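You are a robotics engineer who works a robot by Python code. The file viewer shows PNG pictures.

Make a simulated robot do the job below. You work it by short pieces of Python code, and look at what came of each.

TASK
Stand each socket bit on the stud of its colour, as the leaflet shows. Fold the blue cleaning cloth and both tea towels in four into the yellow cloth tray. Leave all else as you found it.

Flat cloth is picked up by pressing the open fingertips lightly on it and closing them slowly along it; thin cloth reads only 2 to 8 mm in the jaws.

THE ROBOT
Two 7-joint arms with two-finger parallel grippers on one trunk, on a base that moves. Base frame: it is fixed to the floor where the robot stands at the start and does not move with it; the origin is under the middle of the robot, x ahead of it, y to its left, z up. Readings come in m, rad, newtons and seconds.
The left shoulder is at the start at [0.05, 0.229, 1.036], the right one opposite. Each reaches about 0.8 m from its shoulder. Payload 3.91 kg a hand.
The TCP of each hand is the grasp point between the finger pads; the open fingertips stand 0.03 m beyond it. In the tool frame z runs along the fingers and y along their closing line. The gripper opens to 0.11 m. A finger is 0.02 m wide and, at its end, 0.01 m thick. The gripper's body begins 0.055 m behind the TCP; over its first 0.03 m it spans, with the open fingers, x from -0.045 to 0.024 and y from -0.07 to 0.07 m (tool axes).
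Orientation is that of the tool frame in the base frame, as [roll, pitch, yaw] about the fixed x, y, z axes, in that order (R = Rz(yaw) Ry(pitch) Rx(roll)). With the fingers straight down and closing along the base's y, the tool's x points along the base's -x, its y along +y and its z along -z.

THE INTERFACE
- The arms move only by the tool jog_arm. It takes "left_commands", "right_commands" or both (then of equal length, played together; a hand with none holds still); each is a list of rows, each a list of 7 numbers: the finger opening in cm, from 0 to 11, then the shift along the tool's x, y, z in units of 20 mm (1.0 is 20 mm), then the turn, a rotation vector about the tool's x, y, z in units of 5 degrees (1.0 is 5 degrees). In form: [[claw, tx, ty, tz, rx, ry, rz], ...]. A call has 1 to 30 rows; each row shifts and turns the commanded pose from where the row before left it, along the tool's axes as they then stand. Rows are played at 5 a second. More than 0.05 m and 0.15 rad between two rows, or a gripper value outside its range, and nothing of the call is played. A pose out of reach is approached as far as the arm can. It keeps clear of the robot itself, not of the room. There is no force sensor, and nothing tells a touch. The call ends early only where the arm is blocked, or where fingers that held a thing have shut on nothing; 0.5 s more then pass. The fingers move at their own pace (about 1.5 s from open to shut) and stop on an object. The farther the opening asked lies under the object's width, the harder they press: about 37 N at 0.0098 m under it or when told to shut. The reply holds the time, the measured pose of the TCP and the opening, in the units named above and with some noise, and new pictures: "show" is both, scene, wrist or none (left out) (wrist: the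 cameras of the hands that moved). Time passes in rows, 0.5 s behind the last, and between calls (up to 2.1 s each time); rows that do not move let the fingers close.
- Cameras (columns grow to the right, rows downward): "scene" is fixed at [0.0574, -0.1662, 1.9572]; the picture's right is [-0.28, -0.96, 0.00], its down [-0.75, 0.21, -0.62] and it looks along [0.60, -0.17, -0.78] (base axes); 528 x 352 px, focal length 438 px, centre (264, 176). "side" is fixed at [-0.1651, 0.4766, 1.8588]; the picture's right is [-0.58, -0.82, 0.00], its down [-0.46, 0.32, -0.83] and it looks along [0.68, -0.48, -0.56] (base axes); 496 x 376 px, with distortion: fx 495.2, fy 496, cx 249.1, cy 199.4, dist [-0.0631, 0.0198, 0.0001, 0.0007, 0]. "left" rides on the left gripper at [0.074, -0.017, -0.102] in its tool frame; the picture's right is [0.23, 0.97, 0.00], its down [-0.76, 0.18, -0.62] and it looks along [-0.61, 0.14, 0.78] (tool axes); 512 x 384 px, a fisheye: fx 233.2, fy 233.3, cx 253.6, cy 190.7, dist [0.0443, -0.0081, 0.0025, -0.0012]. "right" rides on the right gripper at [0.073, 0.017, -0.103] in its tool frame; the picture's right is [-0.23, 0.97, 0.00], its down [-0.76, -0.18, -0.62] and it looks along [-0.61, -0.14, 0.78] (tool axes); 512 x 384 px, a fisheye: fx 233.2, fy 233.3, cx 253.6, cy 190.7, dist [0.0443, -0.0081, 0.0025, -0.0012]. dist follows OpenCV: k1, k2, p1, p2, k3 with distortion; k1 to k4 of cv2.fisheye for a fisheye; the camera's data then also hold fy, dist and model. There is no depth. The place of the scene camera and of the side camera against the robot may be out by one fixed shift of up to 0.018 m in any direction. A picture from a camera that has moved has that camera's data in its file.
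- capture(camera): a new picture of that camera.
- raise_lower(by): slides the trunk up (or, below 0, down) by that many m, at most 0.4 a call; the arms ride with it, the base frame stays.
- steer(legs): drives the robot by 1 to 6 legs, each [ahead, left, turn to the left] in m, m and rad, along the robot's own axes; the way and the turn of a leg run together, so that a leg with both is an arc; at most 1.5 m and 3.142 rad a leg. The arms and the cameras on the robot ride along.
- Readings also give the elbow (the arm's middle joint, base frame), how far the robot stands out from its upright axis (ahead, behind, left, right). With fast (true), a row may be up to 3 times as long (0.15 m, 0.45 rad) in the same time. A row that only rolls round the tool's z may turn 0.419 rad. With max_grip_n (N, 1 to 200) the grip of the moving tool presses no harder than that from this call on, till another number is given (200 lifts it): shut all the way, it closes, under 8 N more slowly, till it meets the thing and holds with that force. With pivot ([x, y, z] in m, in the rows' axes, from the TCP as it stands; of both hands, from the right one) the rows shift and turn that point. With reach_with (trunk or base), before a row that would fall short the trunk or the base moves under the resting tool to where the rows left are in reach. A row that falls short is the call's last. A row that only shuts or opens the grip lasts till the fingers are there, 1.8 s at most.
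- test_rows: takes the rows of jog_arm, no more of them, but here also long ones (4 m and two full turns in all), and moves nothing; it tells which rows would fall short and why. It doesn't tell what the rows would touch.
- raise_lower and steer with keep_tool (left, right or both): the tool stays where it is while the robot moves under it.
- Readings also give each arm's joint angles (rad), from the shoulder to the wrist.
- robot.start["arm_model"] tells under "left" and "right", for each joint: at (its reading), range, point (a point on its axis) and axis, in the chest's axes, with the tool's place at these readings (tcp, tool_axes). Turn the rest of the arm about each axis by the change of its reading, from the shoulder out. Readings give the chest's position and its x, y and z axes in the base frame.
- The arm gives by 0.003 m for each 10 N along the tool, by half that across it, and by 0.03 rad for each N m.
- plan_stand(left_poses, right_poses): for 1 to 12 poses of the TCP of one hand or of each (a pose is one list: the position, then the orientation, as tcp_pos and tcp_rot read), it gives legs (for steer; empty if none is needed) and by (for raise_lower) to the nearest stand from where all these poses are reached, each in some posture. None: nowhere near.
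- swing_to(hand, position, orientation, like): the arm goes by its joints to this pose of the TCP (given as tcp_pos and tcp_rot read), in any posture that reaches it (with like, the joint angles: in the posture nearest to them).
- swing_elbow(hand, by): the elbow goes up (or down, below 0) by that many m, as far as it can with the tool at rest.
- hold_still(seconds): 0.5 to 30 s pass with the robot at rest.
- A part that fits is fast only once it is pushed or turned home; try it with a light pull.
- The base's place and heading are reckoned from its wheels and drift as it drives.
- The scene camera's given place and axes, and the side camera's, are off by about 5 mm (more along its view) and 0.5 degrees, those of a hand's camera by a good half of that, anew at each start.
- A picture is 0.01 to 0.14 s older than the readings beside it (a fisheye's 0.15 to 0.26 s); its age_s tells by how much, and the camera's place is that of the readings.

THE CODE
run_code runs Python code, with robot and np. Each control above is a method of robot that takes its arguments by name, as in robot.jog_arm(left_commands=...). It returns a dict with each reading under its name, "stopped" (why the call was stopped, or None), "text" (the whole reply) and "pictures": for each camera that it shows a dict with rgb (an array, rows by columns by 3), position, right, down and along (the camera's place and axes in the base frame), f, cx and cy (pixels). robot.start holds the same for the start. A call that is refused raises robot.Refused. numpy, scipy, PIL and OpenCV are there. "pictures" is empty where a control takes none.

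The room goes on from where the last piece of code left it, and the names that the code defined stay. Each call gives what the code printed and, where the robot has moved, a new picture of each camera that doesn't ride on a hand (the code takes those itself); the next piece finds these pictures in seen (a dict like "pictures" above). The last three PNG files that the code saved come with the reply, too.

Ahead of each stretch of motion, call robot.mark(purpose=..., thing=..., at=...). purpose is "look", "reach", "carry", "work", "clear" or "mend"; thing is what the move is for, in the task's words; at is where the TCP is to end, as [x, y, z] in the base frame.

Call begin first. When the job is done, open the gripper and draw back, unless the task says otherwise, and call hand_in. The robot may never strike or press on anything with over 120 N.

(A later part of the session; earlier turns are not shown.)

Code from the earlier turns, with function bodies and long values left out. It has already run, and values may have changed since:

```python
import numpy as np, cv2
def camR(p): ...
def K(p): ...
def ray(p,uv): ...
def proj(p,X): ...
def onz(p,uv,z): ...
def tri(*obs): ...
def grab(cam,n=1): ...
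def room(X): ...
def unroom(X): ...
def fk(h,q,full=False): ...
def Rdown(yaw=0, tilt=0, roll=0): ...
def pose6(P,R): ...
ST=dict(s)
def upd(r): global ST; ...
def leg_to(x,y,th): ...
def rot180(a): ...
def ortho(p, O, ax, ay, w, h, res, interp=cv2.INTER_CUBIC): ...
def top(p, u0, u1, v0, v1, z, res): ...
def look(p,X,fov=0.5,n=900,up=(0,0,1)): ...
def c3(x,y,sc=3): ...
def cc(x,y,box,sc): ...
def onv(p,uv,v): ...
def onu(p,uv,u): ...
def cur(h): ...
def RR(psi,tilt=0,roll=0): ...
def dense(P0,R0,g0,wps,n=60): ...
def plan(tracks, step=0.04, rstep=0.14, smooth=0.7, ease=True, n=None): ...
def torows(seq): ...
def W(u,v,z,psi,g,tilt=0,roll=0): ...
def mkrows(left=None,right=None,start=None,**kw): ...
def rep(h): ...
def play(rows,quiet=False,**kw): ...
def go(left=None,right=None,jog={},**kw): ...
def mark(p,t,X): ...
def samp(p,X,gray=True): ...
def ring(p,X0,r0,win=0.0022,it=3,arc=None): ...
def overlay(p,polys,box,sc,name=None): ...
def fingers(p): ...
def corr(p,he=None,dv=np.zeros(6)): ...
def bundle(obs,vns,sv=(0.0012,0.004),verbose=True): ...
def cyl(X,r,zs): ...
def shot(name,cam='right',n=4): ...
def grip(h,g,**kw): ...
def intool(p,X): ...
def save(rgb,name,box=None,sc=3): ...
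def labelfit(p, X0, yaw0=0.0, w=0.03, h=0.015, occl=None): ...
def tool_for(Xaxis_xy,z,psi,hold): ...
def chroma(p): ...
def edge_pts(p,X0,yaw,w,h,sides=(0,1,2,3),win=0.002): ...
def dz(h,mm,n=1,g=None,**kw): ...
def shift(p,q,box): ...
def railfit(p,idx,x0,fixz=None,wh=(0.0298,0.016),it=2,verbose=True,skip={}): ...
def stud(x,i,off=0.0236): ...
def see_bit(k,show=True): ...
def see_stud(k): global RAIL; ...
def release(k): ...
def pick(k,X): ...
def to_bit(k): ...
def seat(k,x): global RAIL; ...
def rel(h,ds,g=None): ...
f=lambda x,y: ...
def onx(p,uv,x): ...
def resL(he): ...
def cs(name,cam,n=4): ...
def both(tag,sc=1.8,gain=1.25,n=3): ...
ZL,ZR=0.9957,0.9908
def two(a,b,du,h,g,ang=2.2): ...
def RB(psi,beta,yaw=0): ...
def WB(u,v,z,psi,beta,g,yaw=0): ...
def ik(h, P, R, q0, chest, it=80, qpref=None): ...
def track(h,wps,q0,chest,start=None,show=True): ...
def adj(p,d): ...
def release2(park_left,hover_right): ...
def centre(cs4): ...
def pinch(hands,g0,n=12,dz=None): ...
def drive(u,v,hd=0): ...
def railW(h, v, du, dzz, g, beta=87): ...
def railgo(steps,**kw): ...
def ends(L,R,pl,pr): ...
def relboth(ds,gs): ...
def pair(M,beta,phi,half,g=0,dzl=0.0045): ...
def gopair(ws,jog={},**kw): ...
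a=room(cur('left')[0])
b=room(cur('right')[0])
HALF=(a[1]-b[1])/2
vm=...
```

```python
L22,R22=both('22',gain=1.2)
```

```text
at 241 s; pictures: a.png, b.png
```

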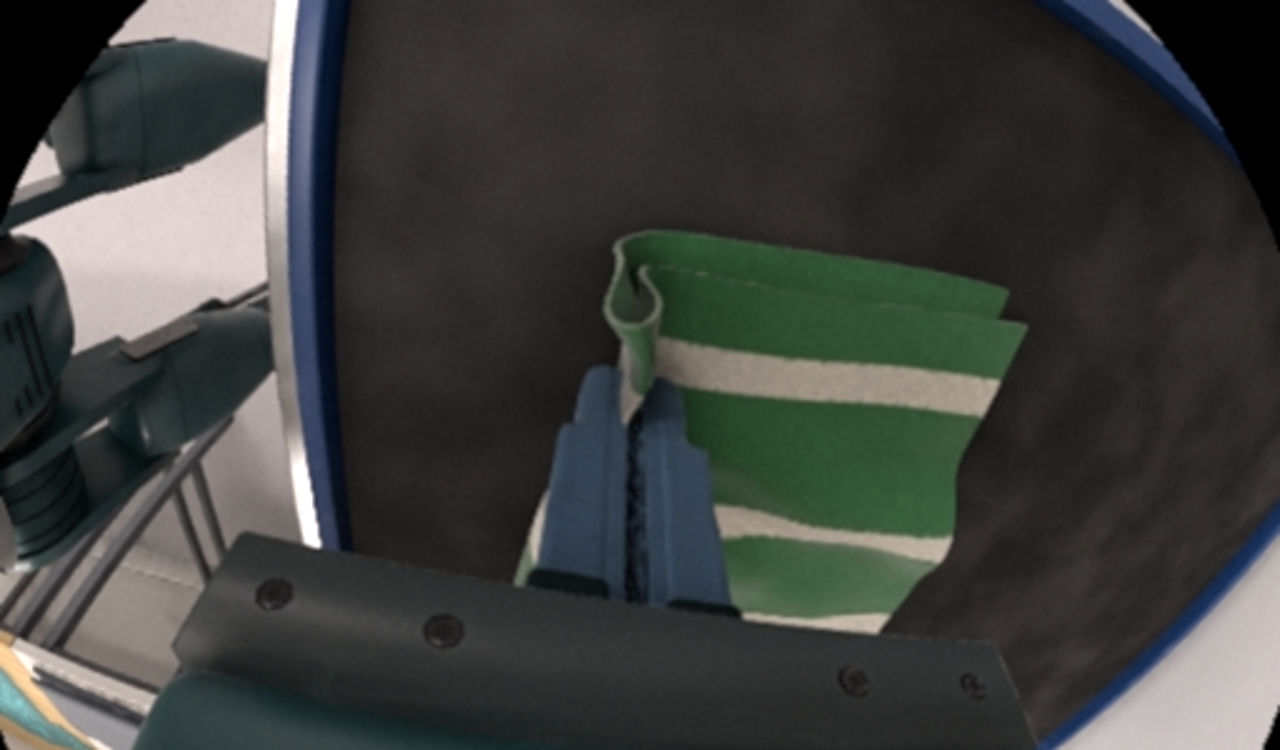

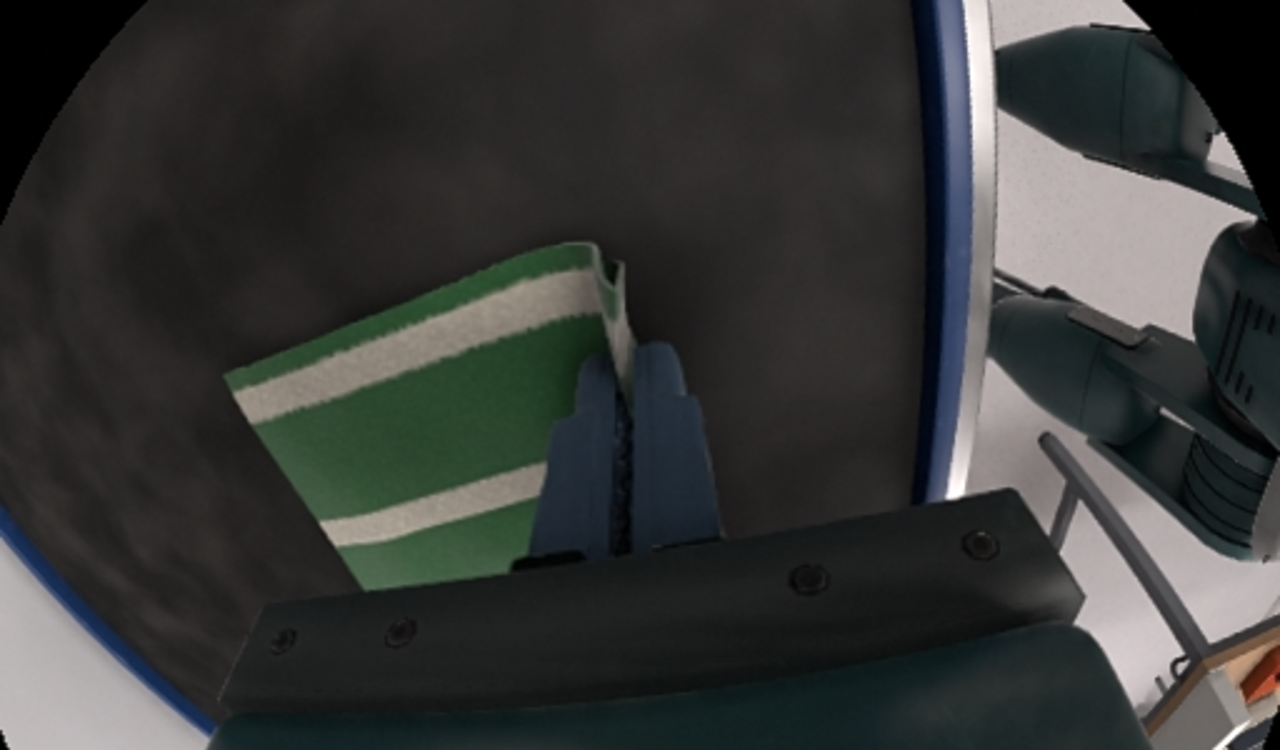

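```python
def release2(park_left,hover_right):
    a=room(cur('left')[0]);b=room(cur('right')[0])
    ws=[two(a,b,-0.009,0.011,0.02,0),two(a,b,-0.026,0.014,0.04,0),two(a,b,-0.035,0.024,0.04,0),two(a,b,-0.034,0.055,0.04,0)]
    r1=mkrows(left=[w[0] for w in ws],right=[w[1] for w in ws],step=0.011,smooth=0.3)
    r2=mkrows(left=park_left,right=hover_right,start={'left':ws[-1][0],'right':ws[-1][1]})
    rows={k:r1[k]+r2[k] for k in r1};print(len(rows['left_commands']))
    tx=robot.test_rows(**rows)['text'];print(tx)
    if tx.startswith('every'): play(rows)
mark('clear','green tea towel',[1.105,0.045,1.04])
release2([WB(1.07,0.22,1.15,271,8,0.04),WB(1.135,0.25,1.38,270,50,0.04)],[W(1.07,-0.01,1.065,-235,0.045),W(1.105,0.045,1.045,-180,0.05)])
```

```text
21
every row is in reach
left [1.1365 0.2511 1.3796] psi -90.2 tilt -0.11 roll 49.71 gap 0.0398 q [2.325, 0.852, -1.665, 1.868, -1.693, 1.415, 2.592] elb [0.84 0.49 1.4 ] chest z 1.255
right [1.1041 0.0453 1.0446] psi -179.9 tilt 0.11 roll 0.21 gap 0.049 q [1.674, 0.213, -1.772, 1.482, -1.452, 1.407, 1.253] elb [ 0.99 -0.23  1.28] chest z 1.255
at 246 s; pictures: scene, side
```

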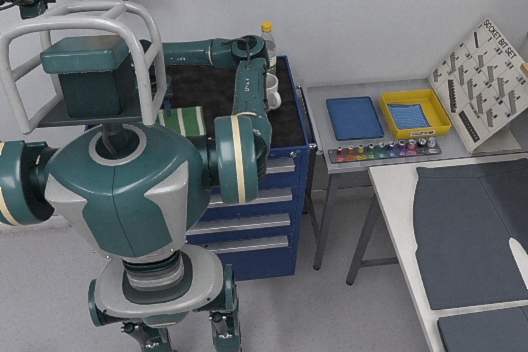

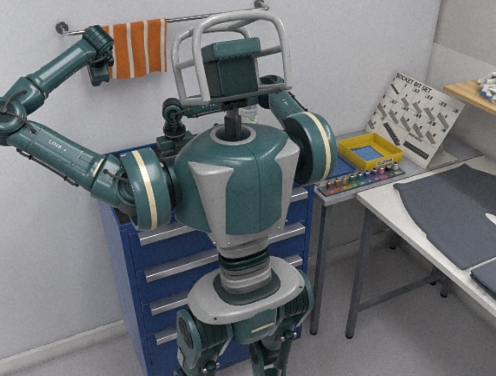

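```python
L23,R23=both('23');save(L23['rgb']*1.2,'a.png',(0,50,170,260),5)
```

```text
at 246 s; pictures: b.png, a.png
```

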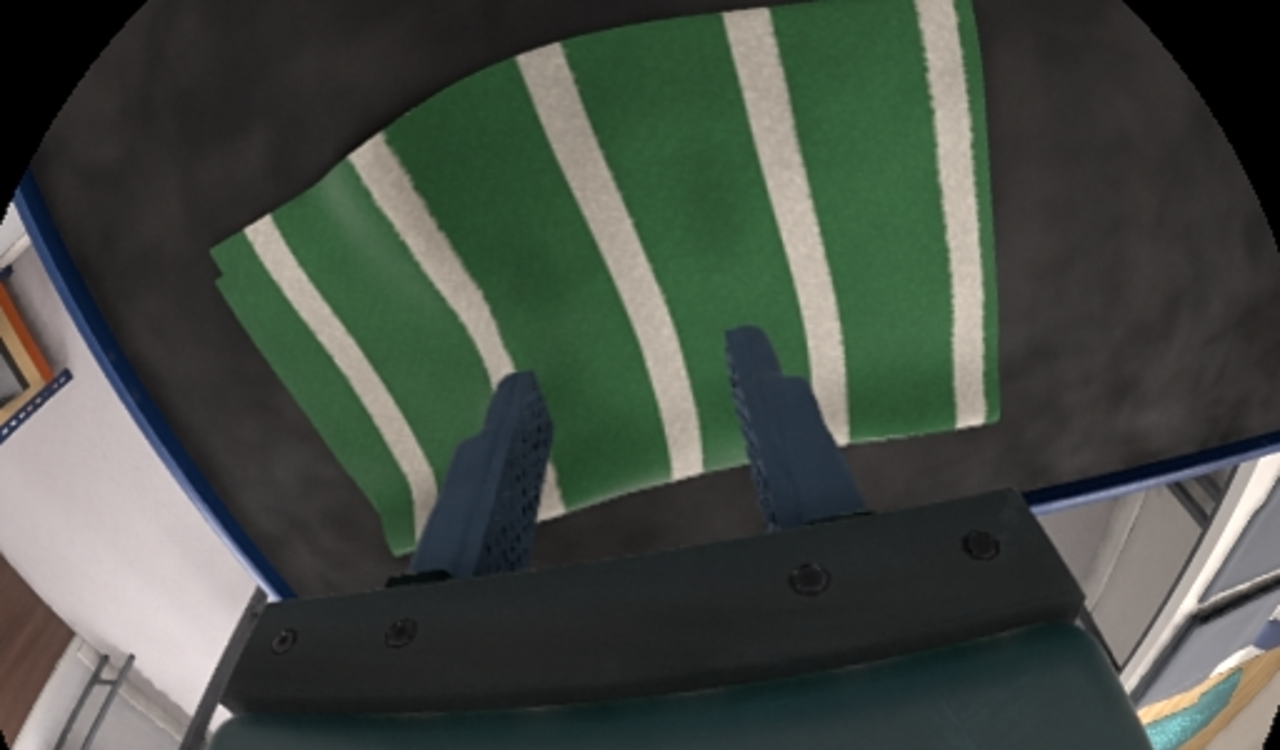

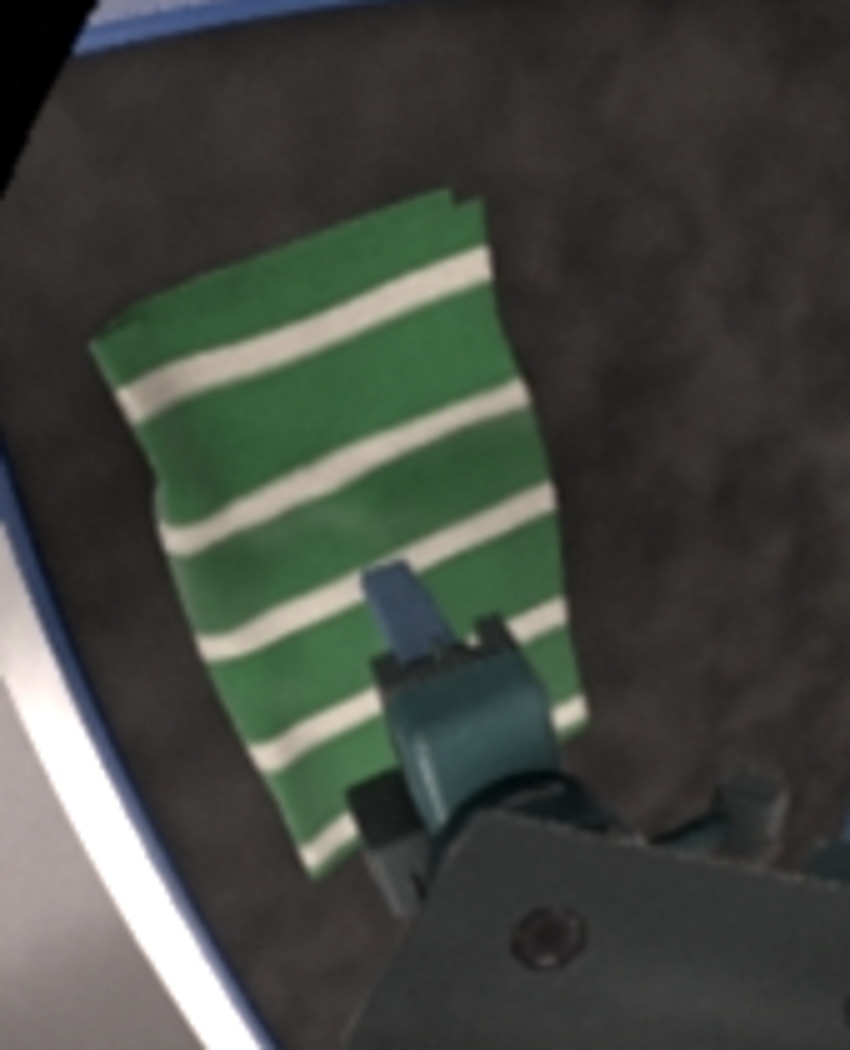

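```python
cs4=room(onz(R23,[f(205,253),f(972,-8),f(1000,421),f(394,556)],0.966));print(cs4)
c,ang,Lg=centre(cs4);print(c,ang,Lg)
def pinch2(thing,c,ang):
    mark('reach',thing,[c[0],c[1],0.992])
    go(right=[W(c[0],c[1],1.01,-180+ang,0.05),W(c[0],c[1],0.9895,-180+ang,0.05)],step=0.013)
    d=ST['right_tcp_pos'][2]-0.9895;print('press mm',d*1000)
    if d>0.0008:
        mark('work',thing,[c[0],c[1],0.992])
        play({'right_commands':[[g,0,0,(min(0,2.5-d*1000)/20 if i==0 else 0),0,0,0] for i,g in enumerate([4,3,2,1,0])]})
pinch2('green tea towel',c,ang)
```

```text
[[ 1.1729  0.1885  0.966 ]
 [ 1.1933 -0.0775  0.966 ]
 [ 1.0319 -0.0944  0.966 ]
 [ 1.0158  0.1826  0.966 ]]
[1.1035 0.0498 0.966 ] 3.8434706641710292 0.2721320519459658
right [1.1033 0.0499 0.9918] psi -176.4 tilt 0.11 roll -0.09 gap 0.0492 q [1.581, 0.187, -1.822, 1.447, -1.525, 1.325, 1.197] elb [ 1.   -0.22  1.25] chest z 1.2553
press mm 2.2999999999999687
right [1.1029 0.051  0.9921] psi -176.2 tilt -0.11 roll -0.61 gap 0.0089 q [1.581, 0.19, -1.819, 1.454, -1.527, 1.318, 1.197] elb [ 1.   -0.22  1.25] chest z 1.2552
at 250 s; pictures: scene, side
```

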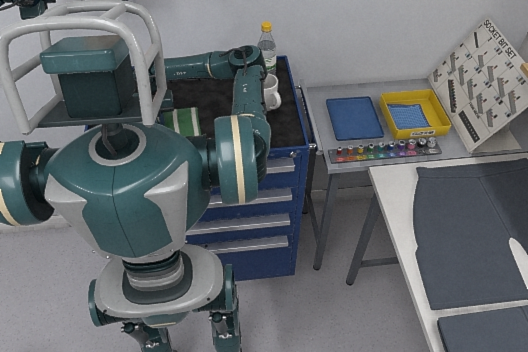

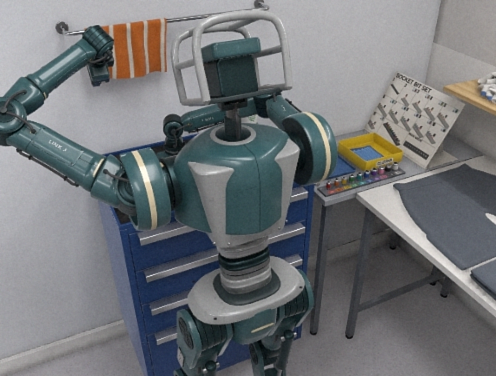

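```python
L24,R24=both('24');save(L24['rgb']*1.2,'a.png',(0,50,170,260),5)
```

```text
at 250 s; pictures: b.png, a.png
```

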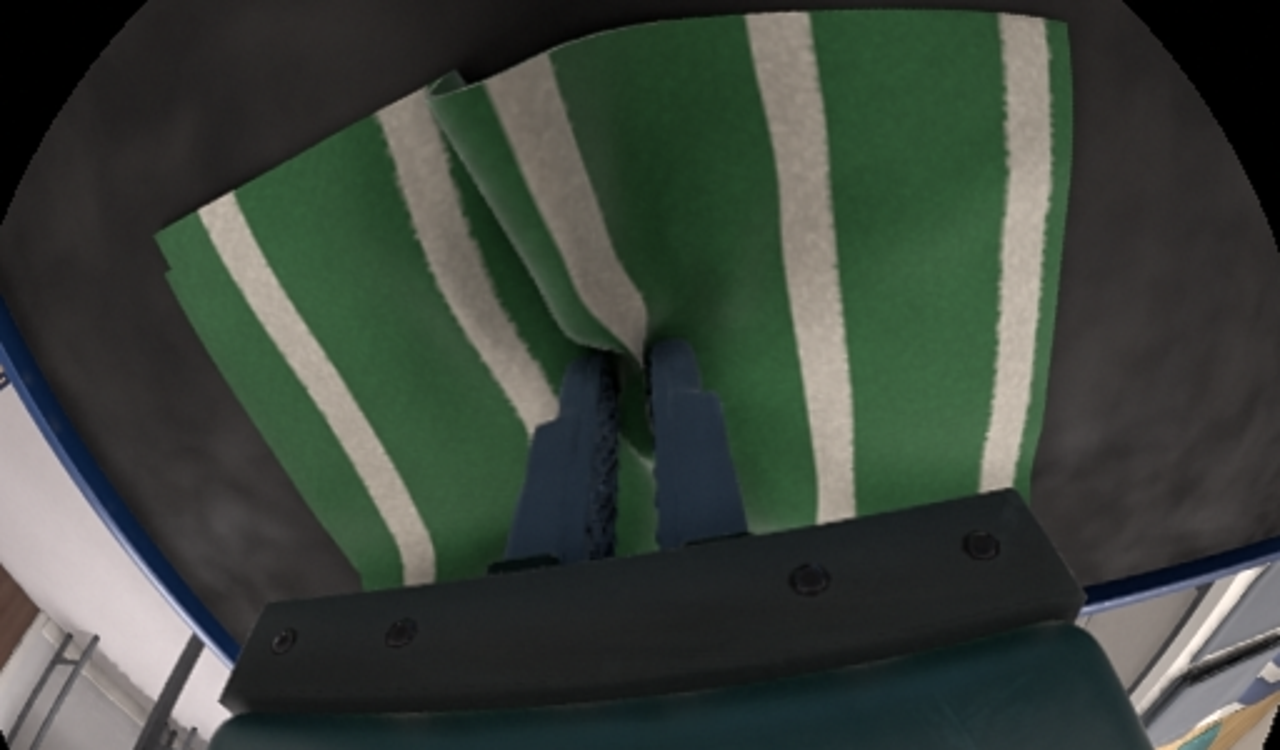

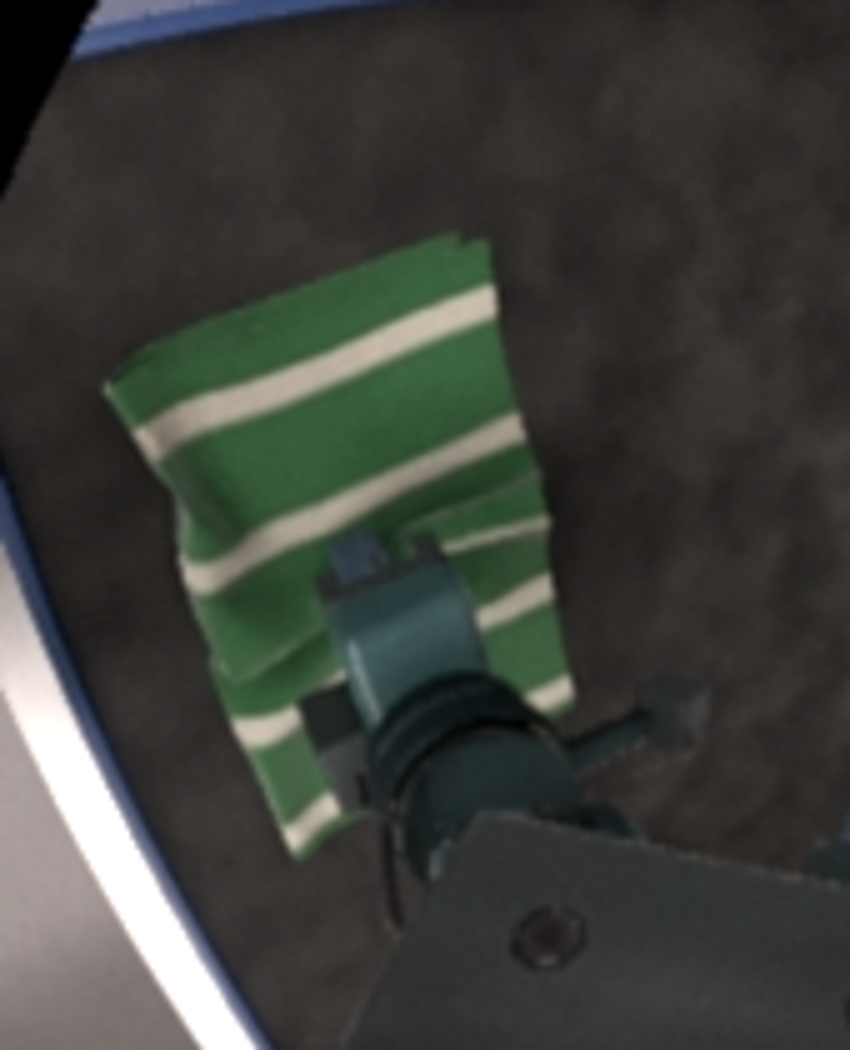

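```python
b=room(cur('right')[0])
mark('carry','green tea towel',[1.07,-0.05,1.26])
r=go(right=[W(b[0],b[1],1.13,-177,0),W(1.07,-0.05,1.26,-180,0)],step=0.022)
```

```text
right [ 1.0686 -0.0487  1.258 ] psi 179.7 tilt 0.00 roll 0.32 gap 0.0084 q [2.026, 0.49, -1.552, 1.623, -1.152, 1.782, 1.196] elb [ 0.94 -0.31  1.38] chest z 1.2537
at 253 s; pictures: scene, side
```

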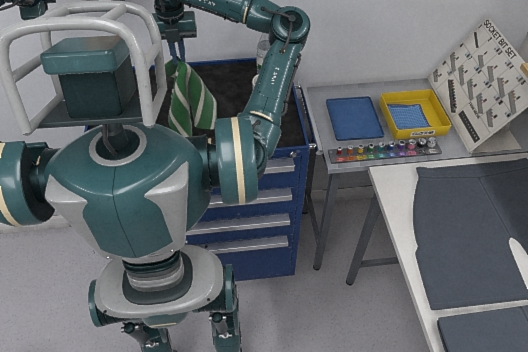

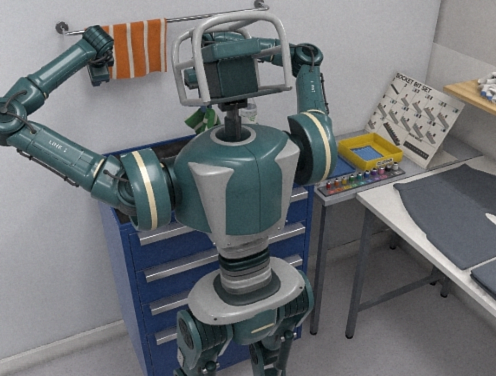

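```python
R25=cs('R25','right');save(R25['rgb']*1.3,'a.png',(100,0,400,240),4);save(grab('scene',3)['rgb'],'c.png',(130,0,250,140),7)
```

```text
at 254 s; pictures: a.png, c.png
```

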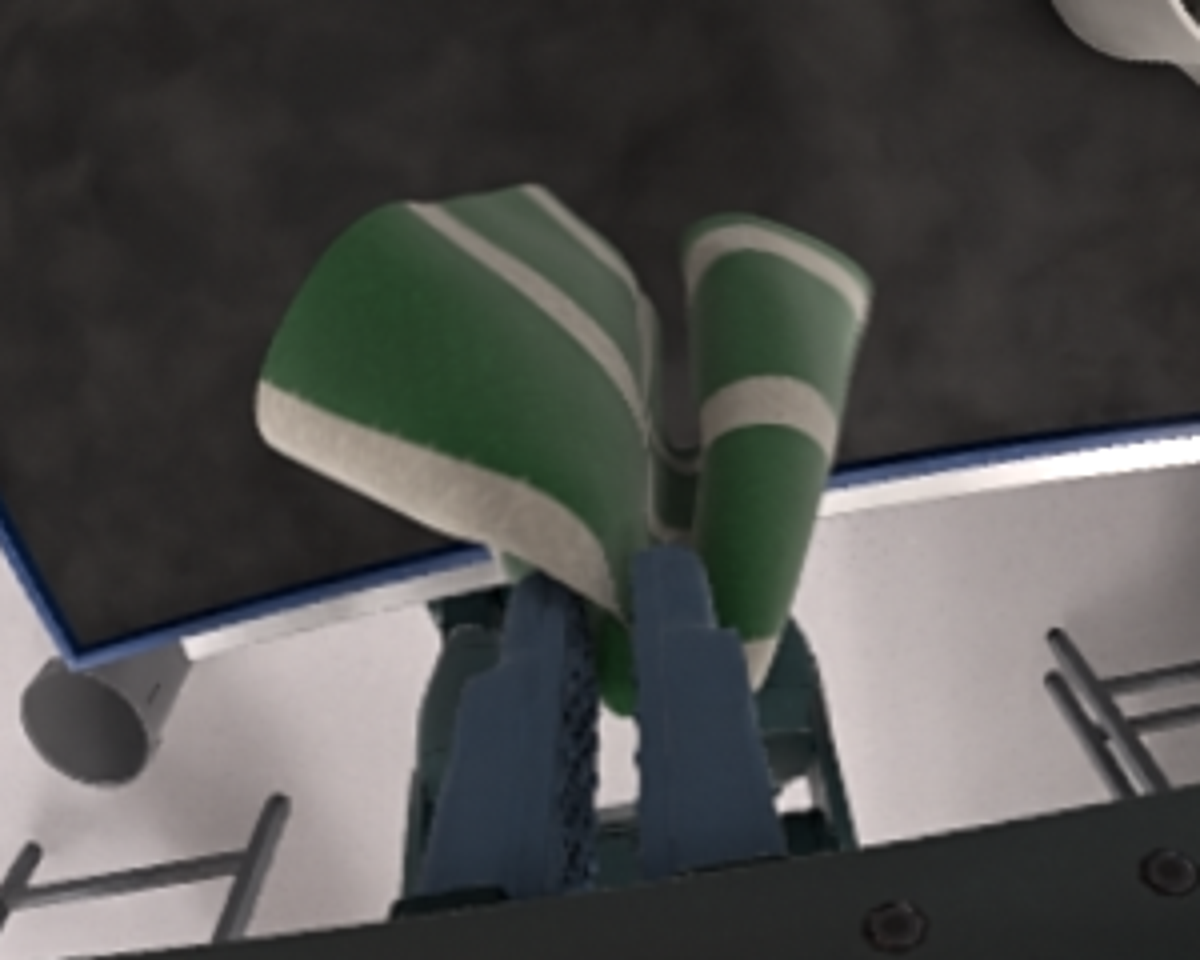

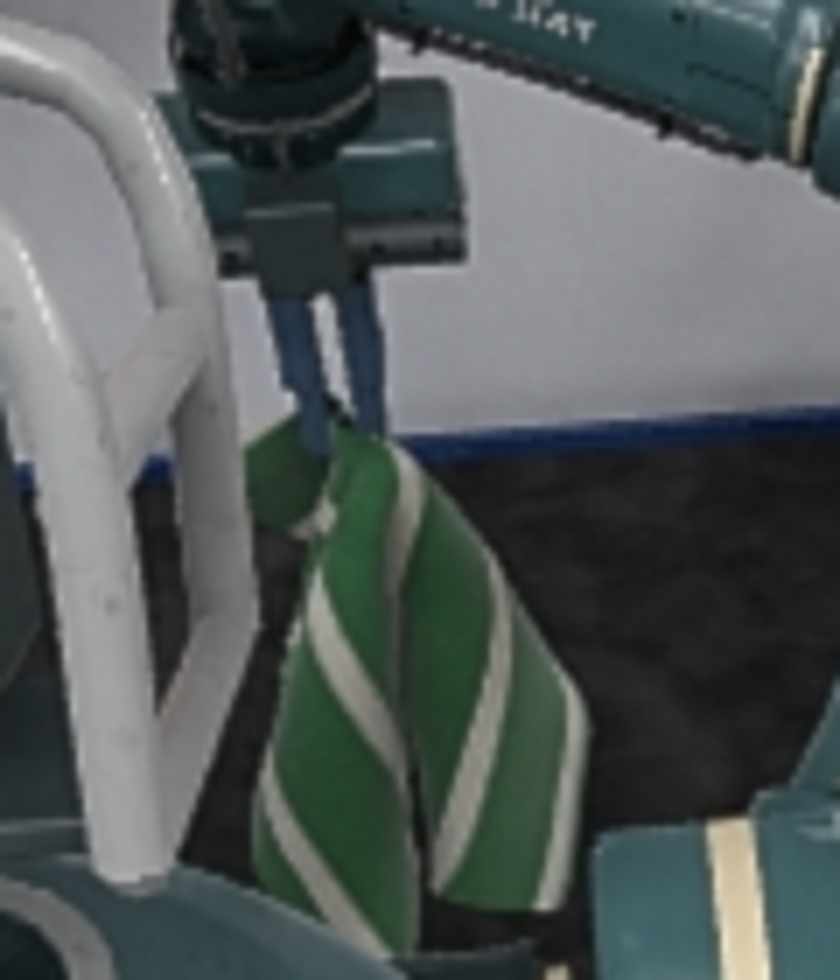

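```python
mark('mend','green tea towel',[1.20,0.04,1.01])
r=go(right=[W(1.075,0.04,1.15,-180,0),W(1.09,0.04,1.122,-180,0),W(1.13,0.04,1.095,-180,0),W(1.165,0.04,1.055,-180,0)],step=0.018)
```

```text
right [1.164  0.0409 1.0552] psi -179.8 tilt -0.00 roll 0.21 gap 0.0084 q [1.658, 0.138, -1.744, 1.192, -1.431, 1.457, 1.042] elb [ 1.   -0.21  1.28] chest z 1.2537
at 258 s; pictures: scene, side
```

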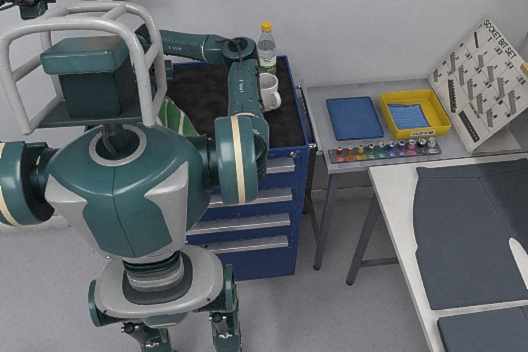

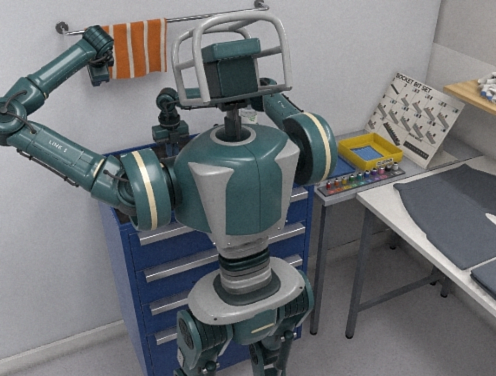

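```python
L26,R26=both('26');save(L26['rgb']*1.2,'a.png',(0,70,170,260),5)
```

```text
at 258 s; pictures: b.png, a.png
```

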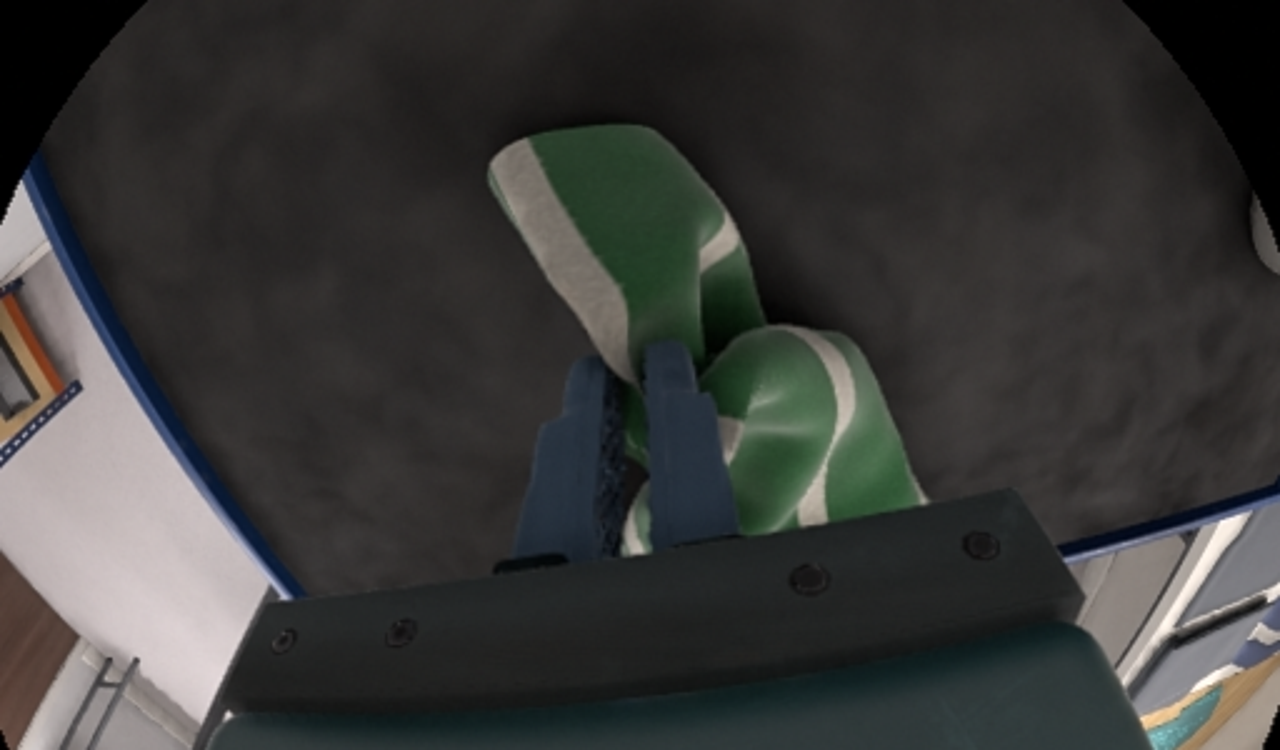

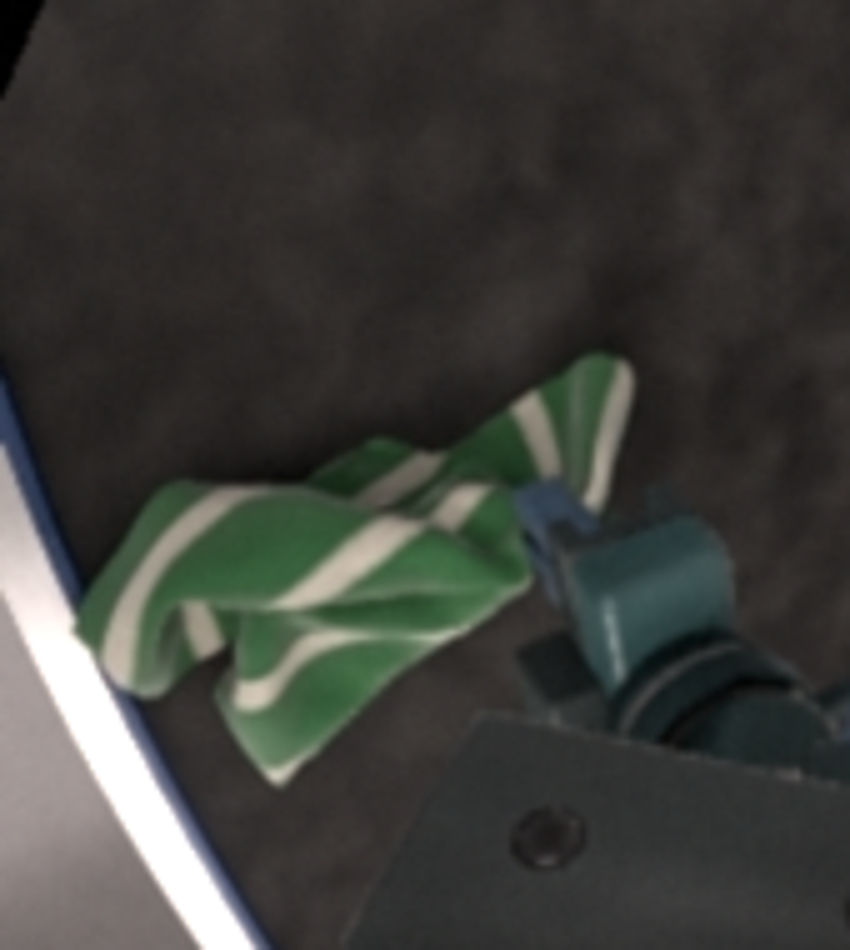

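```python
import inspect
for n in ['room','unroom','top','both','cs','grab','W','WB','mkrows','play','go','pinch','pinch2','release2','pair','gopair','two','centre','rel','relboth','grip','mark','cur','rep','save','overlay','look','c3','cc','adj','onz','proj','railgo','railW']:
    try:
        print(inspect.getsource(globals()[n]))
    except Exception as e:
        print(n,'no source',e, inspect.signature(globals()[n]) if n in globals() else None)
print(rep('left'),rep('right'))
```

```text
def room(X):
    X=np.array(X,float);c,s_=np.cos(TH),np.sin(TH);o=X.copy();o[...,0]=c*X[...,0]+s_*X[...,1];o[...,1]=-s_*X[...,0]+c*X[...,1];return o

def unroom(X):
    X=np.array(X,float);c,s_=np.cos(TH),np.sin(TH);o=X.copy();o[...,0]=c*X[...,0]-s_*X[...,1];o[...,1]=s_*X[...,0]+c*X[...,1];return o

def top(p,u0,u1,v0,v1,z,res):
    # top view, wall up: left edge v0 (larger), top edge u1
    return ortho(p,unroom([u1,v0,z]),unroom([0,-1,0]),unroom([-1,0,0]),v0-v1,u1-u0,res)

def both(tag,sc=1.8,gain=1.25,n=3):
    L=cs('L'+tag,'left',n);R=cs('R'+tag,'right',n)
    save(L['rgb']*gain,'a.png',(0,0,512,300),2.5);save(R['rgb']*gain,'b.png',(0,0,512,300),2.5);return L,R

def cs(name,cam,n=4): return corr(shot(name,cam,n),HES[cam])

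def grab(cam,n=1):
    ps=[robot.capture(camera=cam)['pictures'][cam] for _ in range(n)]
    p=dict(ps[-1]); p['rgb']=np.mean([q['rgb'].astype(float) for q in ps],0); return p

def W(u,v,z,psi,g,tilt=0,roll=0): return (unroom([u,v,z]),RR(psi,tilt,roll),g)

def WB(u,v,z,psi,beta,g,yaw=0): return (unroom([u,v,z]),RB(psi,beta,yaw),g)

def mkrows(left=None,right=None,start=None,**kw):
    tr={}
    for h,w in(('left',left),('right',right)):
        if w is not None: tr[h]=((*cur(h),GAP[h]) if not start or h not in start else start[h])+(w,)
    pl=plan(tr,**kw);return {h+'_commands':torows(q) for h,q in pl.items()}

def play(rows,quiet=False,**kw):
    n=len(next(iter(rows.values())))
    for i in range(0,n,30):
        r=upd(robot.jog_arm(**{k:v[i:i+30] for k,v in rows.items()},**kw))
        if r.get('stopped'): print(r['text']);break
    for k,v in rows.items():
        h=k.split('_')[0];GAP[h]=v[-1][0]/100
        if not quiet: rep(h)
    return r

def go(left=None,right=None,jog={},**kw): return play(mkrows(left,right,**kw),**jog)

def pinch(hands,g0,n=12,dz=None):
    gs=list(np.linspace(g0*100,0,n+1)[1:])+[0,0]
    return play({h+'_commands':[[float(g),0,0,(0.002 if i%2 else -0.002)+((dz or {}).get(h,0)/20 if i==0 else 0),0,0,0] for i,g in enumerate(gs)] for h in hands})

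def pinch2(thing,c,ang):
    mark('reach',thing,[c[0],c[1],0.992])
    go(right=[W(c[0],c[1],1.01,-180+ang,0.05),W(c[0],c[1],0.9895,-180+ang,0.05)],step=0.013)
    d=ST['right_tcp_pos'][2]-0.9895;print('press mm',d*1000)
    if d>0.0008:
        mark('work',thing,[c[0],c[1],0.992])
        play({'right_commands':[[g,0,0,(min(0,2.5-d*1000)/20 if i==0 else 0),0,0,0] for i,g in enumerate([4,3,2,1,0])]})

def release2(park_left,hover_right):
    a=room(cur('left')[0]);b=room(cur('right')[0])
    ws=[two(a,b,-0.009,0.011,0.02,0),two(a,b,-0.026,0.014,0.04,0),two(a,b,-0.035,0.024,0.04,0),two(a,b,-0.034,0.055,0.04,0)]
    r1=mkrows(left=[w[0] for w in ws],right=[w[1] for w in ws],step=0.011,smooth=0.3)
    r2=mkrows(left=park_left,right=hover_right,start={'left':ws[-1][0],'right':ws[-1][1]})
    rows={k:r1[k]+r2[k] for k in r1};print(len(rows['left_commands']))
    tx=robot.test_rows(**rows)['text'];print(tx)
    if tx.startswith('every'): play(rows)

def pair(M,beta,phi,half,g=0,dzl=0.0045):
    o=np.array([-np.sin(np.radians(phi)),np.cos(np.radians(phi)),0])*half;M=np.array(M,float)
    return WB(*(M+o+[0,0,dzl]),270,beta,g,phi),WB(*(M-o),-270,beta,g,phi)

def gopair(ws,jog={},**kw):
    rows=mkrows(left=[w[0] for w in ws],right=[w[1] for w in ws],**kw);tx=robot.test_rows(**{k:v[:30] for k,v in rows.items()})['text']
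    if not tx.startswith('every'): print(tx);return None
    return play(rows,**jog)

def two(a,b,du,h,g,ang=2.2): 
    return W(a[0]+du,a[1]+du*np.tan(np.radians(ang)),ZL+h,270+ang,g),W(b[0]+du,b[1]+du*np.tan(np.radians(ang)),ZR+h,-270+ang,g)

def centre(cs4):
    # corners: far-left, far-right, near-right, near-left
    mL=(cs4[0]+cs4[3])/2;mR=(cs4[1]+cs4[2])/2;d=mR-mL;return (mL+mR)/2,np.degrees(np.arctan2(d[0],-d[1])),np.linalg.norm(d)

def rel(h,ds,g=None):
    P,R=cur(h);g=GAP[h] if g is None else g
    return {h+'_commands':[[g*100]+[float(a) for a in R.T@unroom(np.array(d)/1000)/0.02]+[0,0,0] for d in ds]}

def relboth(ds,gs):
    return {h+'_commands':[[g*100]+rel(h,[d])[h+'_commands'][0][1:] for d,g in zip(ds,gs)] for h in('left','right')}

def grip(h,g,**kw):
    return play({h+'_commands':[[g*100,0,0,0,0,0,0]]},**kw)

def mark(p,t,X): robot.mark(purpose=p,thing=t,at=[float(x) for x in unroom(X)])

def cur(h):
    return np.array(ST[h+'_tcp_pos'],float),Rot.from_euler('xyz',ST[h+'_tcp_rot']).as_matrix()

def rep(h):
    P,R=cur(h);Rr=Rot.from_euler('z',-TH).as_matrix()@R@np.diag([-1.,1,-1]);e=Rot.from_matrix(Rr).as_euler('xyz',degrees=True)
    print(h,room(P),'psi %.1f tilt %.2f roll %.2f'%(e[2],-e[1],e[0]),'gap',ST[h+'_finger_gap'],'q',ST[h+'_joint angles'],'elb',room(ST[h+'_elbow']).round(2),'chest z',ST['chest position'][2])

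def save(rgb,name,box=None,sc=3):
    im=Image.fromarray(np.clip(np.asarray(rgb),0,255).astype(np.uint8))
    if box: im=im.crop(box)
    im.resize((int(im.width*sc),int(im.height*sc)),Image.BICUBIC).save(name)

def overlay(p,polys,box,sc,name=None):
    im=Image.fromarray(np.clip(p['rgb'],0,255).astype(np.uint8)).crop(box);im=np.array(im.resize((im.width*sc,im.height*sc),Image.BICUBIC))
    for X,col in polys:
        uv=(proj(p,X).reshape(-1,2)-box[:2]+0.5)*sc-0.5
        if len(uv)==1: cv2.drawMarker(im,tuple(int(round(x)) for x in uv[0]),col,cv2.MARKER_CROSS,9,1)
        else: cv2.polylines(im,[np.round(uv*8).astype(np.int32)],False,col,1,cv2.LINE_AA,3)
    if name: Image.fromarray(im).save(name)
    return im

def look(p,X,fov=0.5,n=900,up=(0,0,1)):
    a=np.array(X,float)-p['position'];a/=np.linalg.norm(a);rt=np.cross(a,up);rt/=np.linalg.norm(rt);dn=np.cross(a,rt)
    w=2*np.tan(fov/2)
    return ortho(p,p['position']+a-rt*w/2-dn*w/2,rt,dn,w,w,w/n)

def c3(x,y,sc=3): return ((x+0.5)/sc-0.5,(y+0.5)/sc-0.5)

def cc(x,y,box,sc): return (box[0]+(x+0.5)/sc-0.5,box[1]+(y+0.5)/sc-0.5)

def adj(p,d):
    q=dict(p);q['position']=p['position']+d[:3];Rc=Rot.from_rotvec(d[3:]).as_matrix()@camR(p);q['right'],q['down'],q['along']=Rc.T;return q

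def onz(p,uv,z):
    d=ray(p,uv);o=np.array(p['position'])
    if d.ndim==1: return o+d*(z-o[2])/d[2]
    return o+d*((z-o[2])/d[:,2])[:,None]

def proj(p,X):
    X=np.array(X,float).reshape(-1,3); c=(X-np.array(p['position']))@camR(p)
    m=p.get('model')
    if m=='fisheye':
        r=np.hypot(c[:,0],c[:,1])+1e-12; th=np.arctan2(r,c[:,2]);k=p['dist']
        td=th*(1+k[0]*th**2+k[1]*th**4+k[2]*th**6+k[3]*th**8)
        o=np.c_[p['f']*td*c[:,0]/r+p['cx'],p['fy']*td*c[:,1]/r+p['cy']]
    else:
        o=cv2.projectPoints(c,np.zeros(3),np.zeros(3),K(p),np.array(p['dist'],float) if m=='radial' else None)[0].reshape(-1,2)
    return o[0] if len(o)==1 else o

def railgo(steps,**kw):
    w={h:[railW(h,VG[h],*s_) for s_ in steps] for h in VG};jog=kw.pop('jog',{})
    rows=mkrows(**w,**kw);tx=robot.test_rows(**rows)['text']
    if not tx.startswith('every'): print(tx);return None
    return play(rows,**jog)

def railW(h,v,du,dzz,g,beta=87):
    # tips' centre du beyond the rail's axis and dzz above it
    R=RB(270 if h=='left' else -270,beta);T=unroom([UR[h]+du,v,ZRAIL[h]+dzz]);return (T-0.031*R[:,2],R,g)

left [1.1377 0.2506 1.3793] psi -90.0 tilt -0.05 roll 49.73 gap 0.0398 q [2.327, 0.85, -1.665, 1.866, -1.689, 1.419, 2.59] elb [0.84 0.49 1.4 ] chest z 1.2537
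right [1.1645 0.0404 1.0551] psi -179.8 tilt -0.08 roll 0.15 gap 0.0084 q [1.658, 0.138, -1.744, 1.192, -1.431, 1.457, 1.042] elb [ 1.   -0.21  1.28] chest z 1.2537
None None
at 258 s; pictures: none, as the robot has not moved
```

```python
S=grab('scene',4);D=grab('side',4)
L=cs('Lx1','left',3);R=cs('Rx1','right',3)
save(R['rgb']*1.25,'a.png',None,2.2)
save(L['rgb']*1.25,'b.png',None,2.2)
print(proj(S,unroom([1.1,0.04,0.97])),proj(D,unroom([1.1,0.04,0.97])))
a=look(S,unroom([1.12,0.04,0.98]),0.45,700);b=look(D,unroom([1.12,0.04,0.98]),0.45,700)
save(np.hstack([a,b]),'c.png',None,1)
```

```text
[160.4006 127.3059] [177.0907 189.6885]
at 258 s; pictures: a.png, b.png, c.png
```

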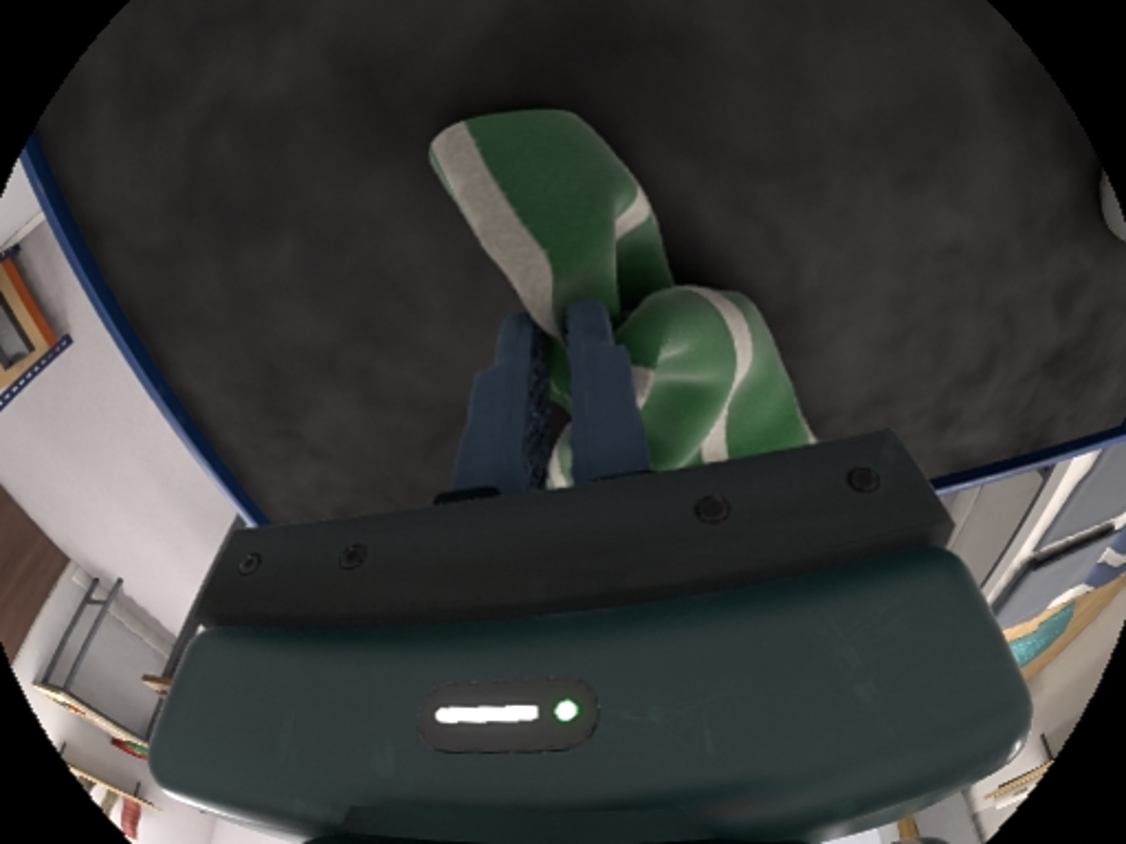

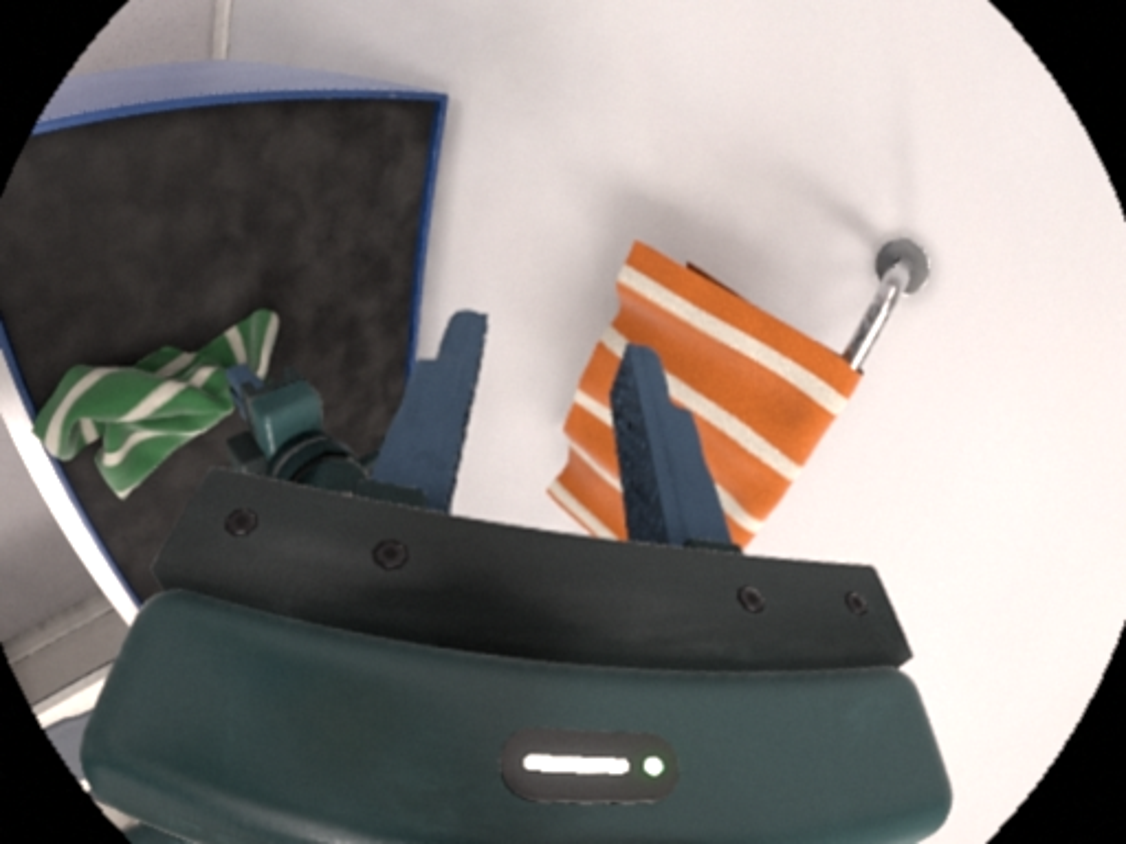

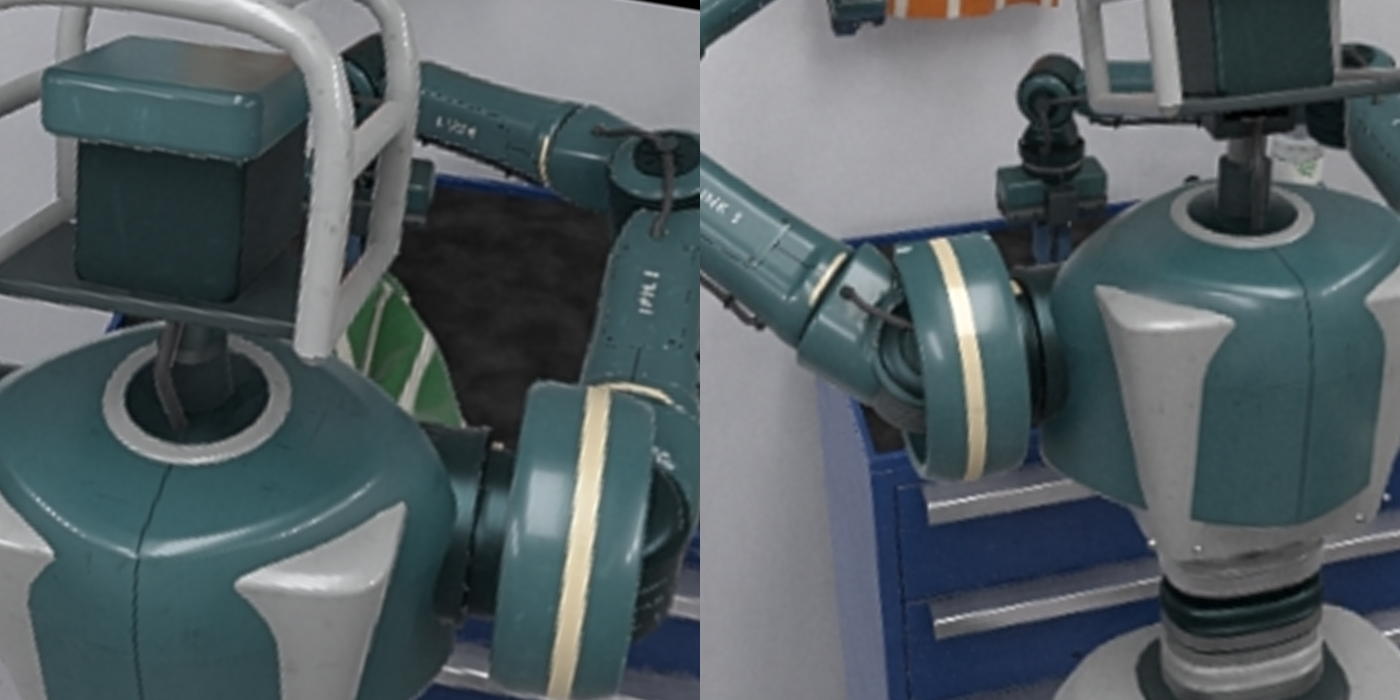

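```python
L=cs('Lx1','left',8)
a=look(L,unroom([1.1,0.04,0.98]),0.75,1000,up=unroom([1,0,0]))
save(a*1.25,'a.png',None,1)
t=top(L,0.93,1.33,0.25,-0.15,0.97,0.0004);save(t*1.25,'b.png',None,1)
```

```text
at 258 s; pictures: a.png, b.png
```

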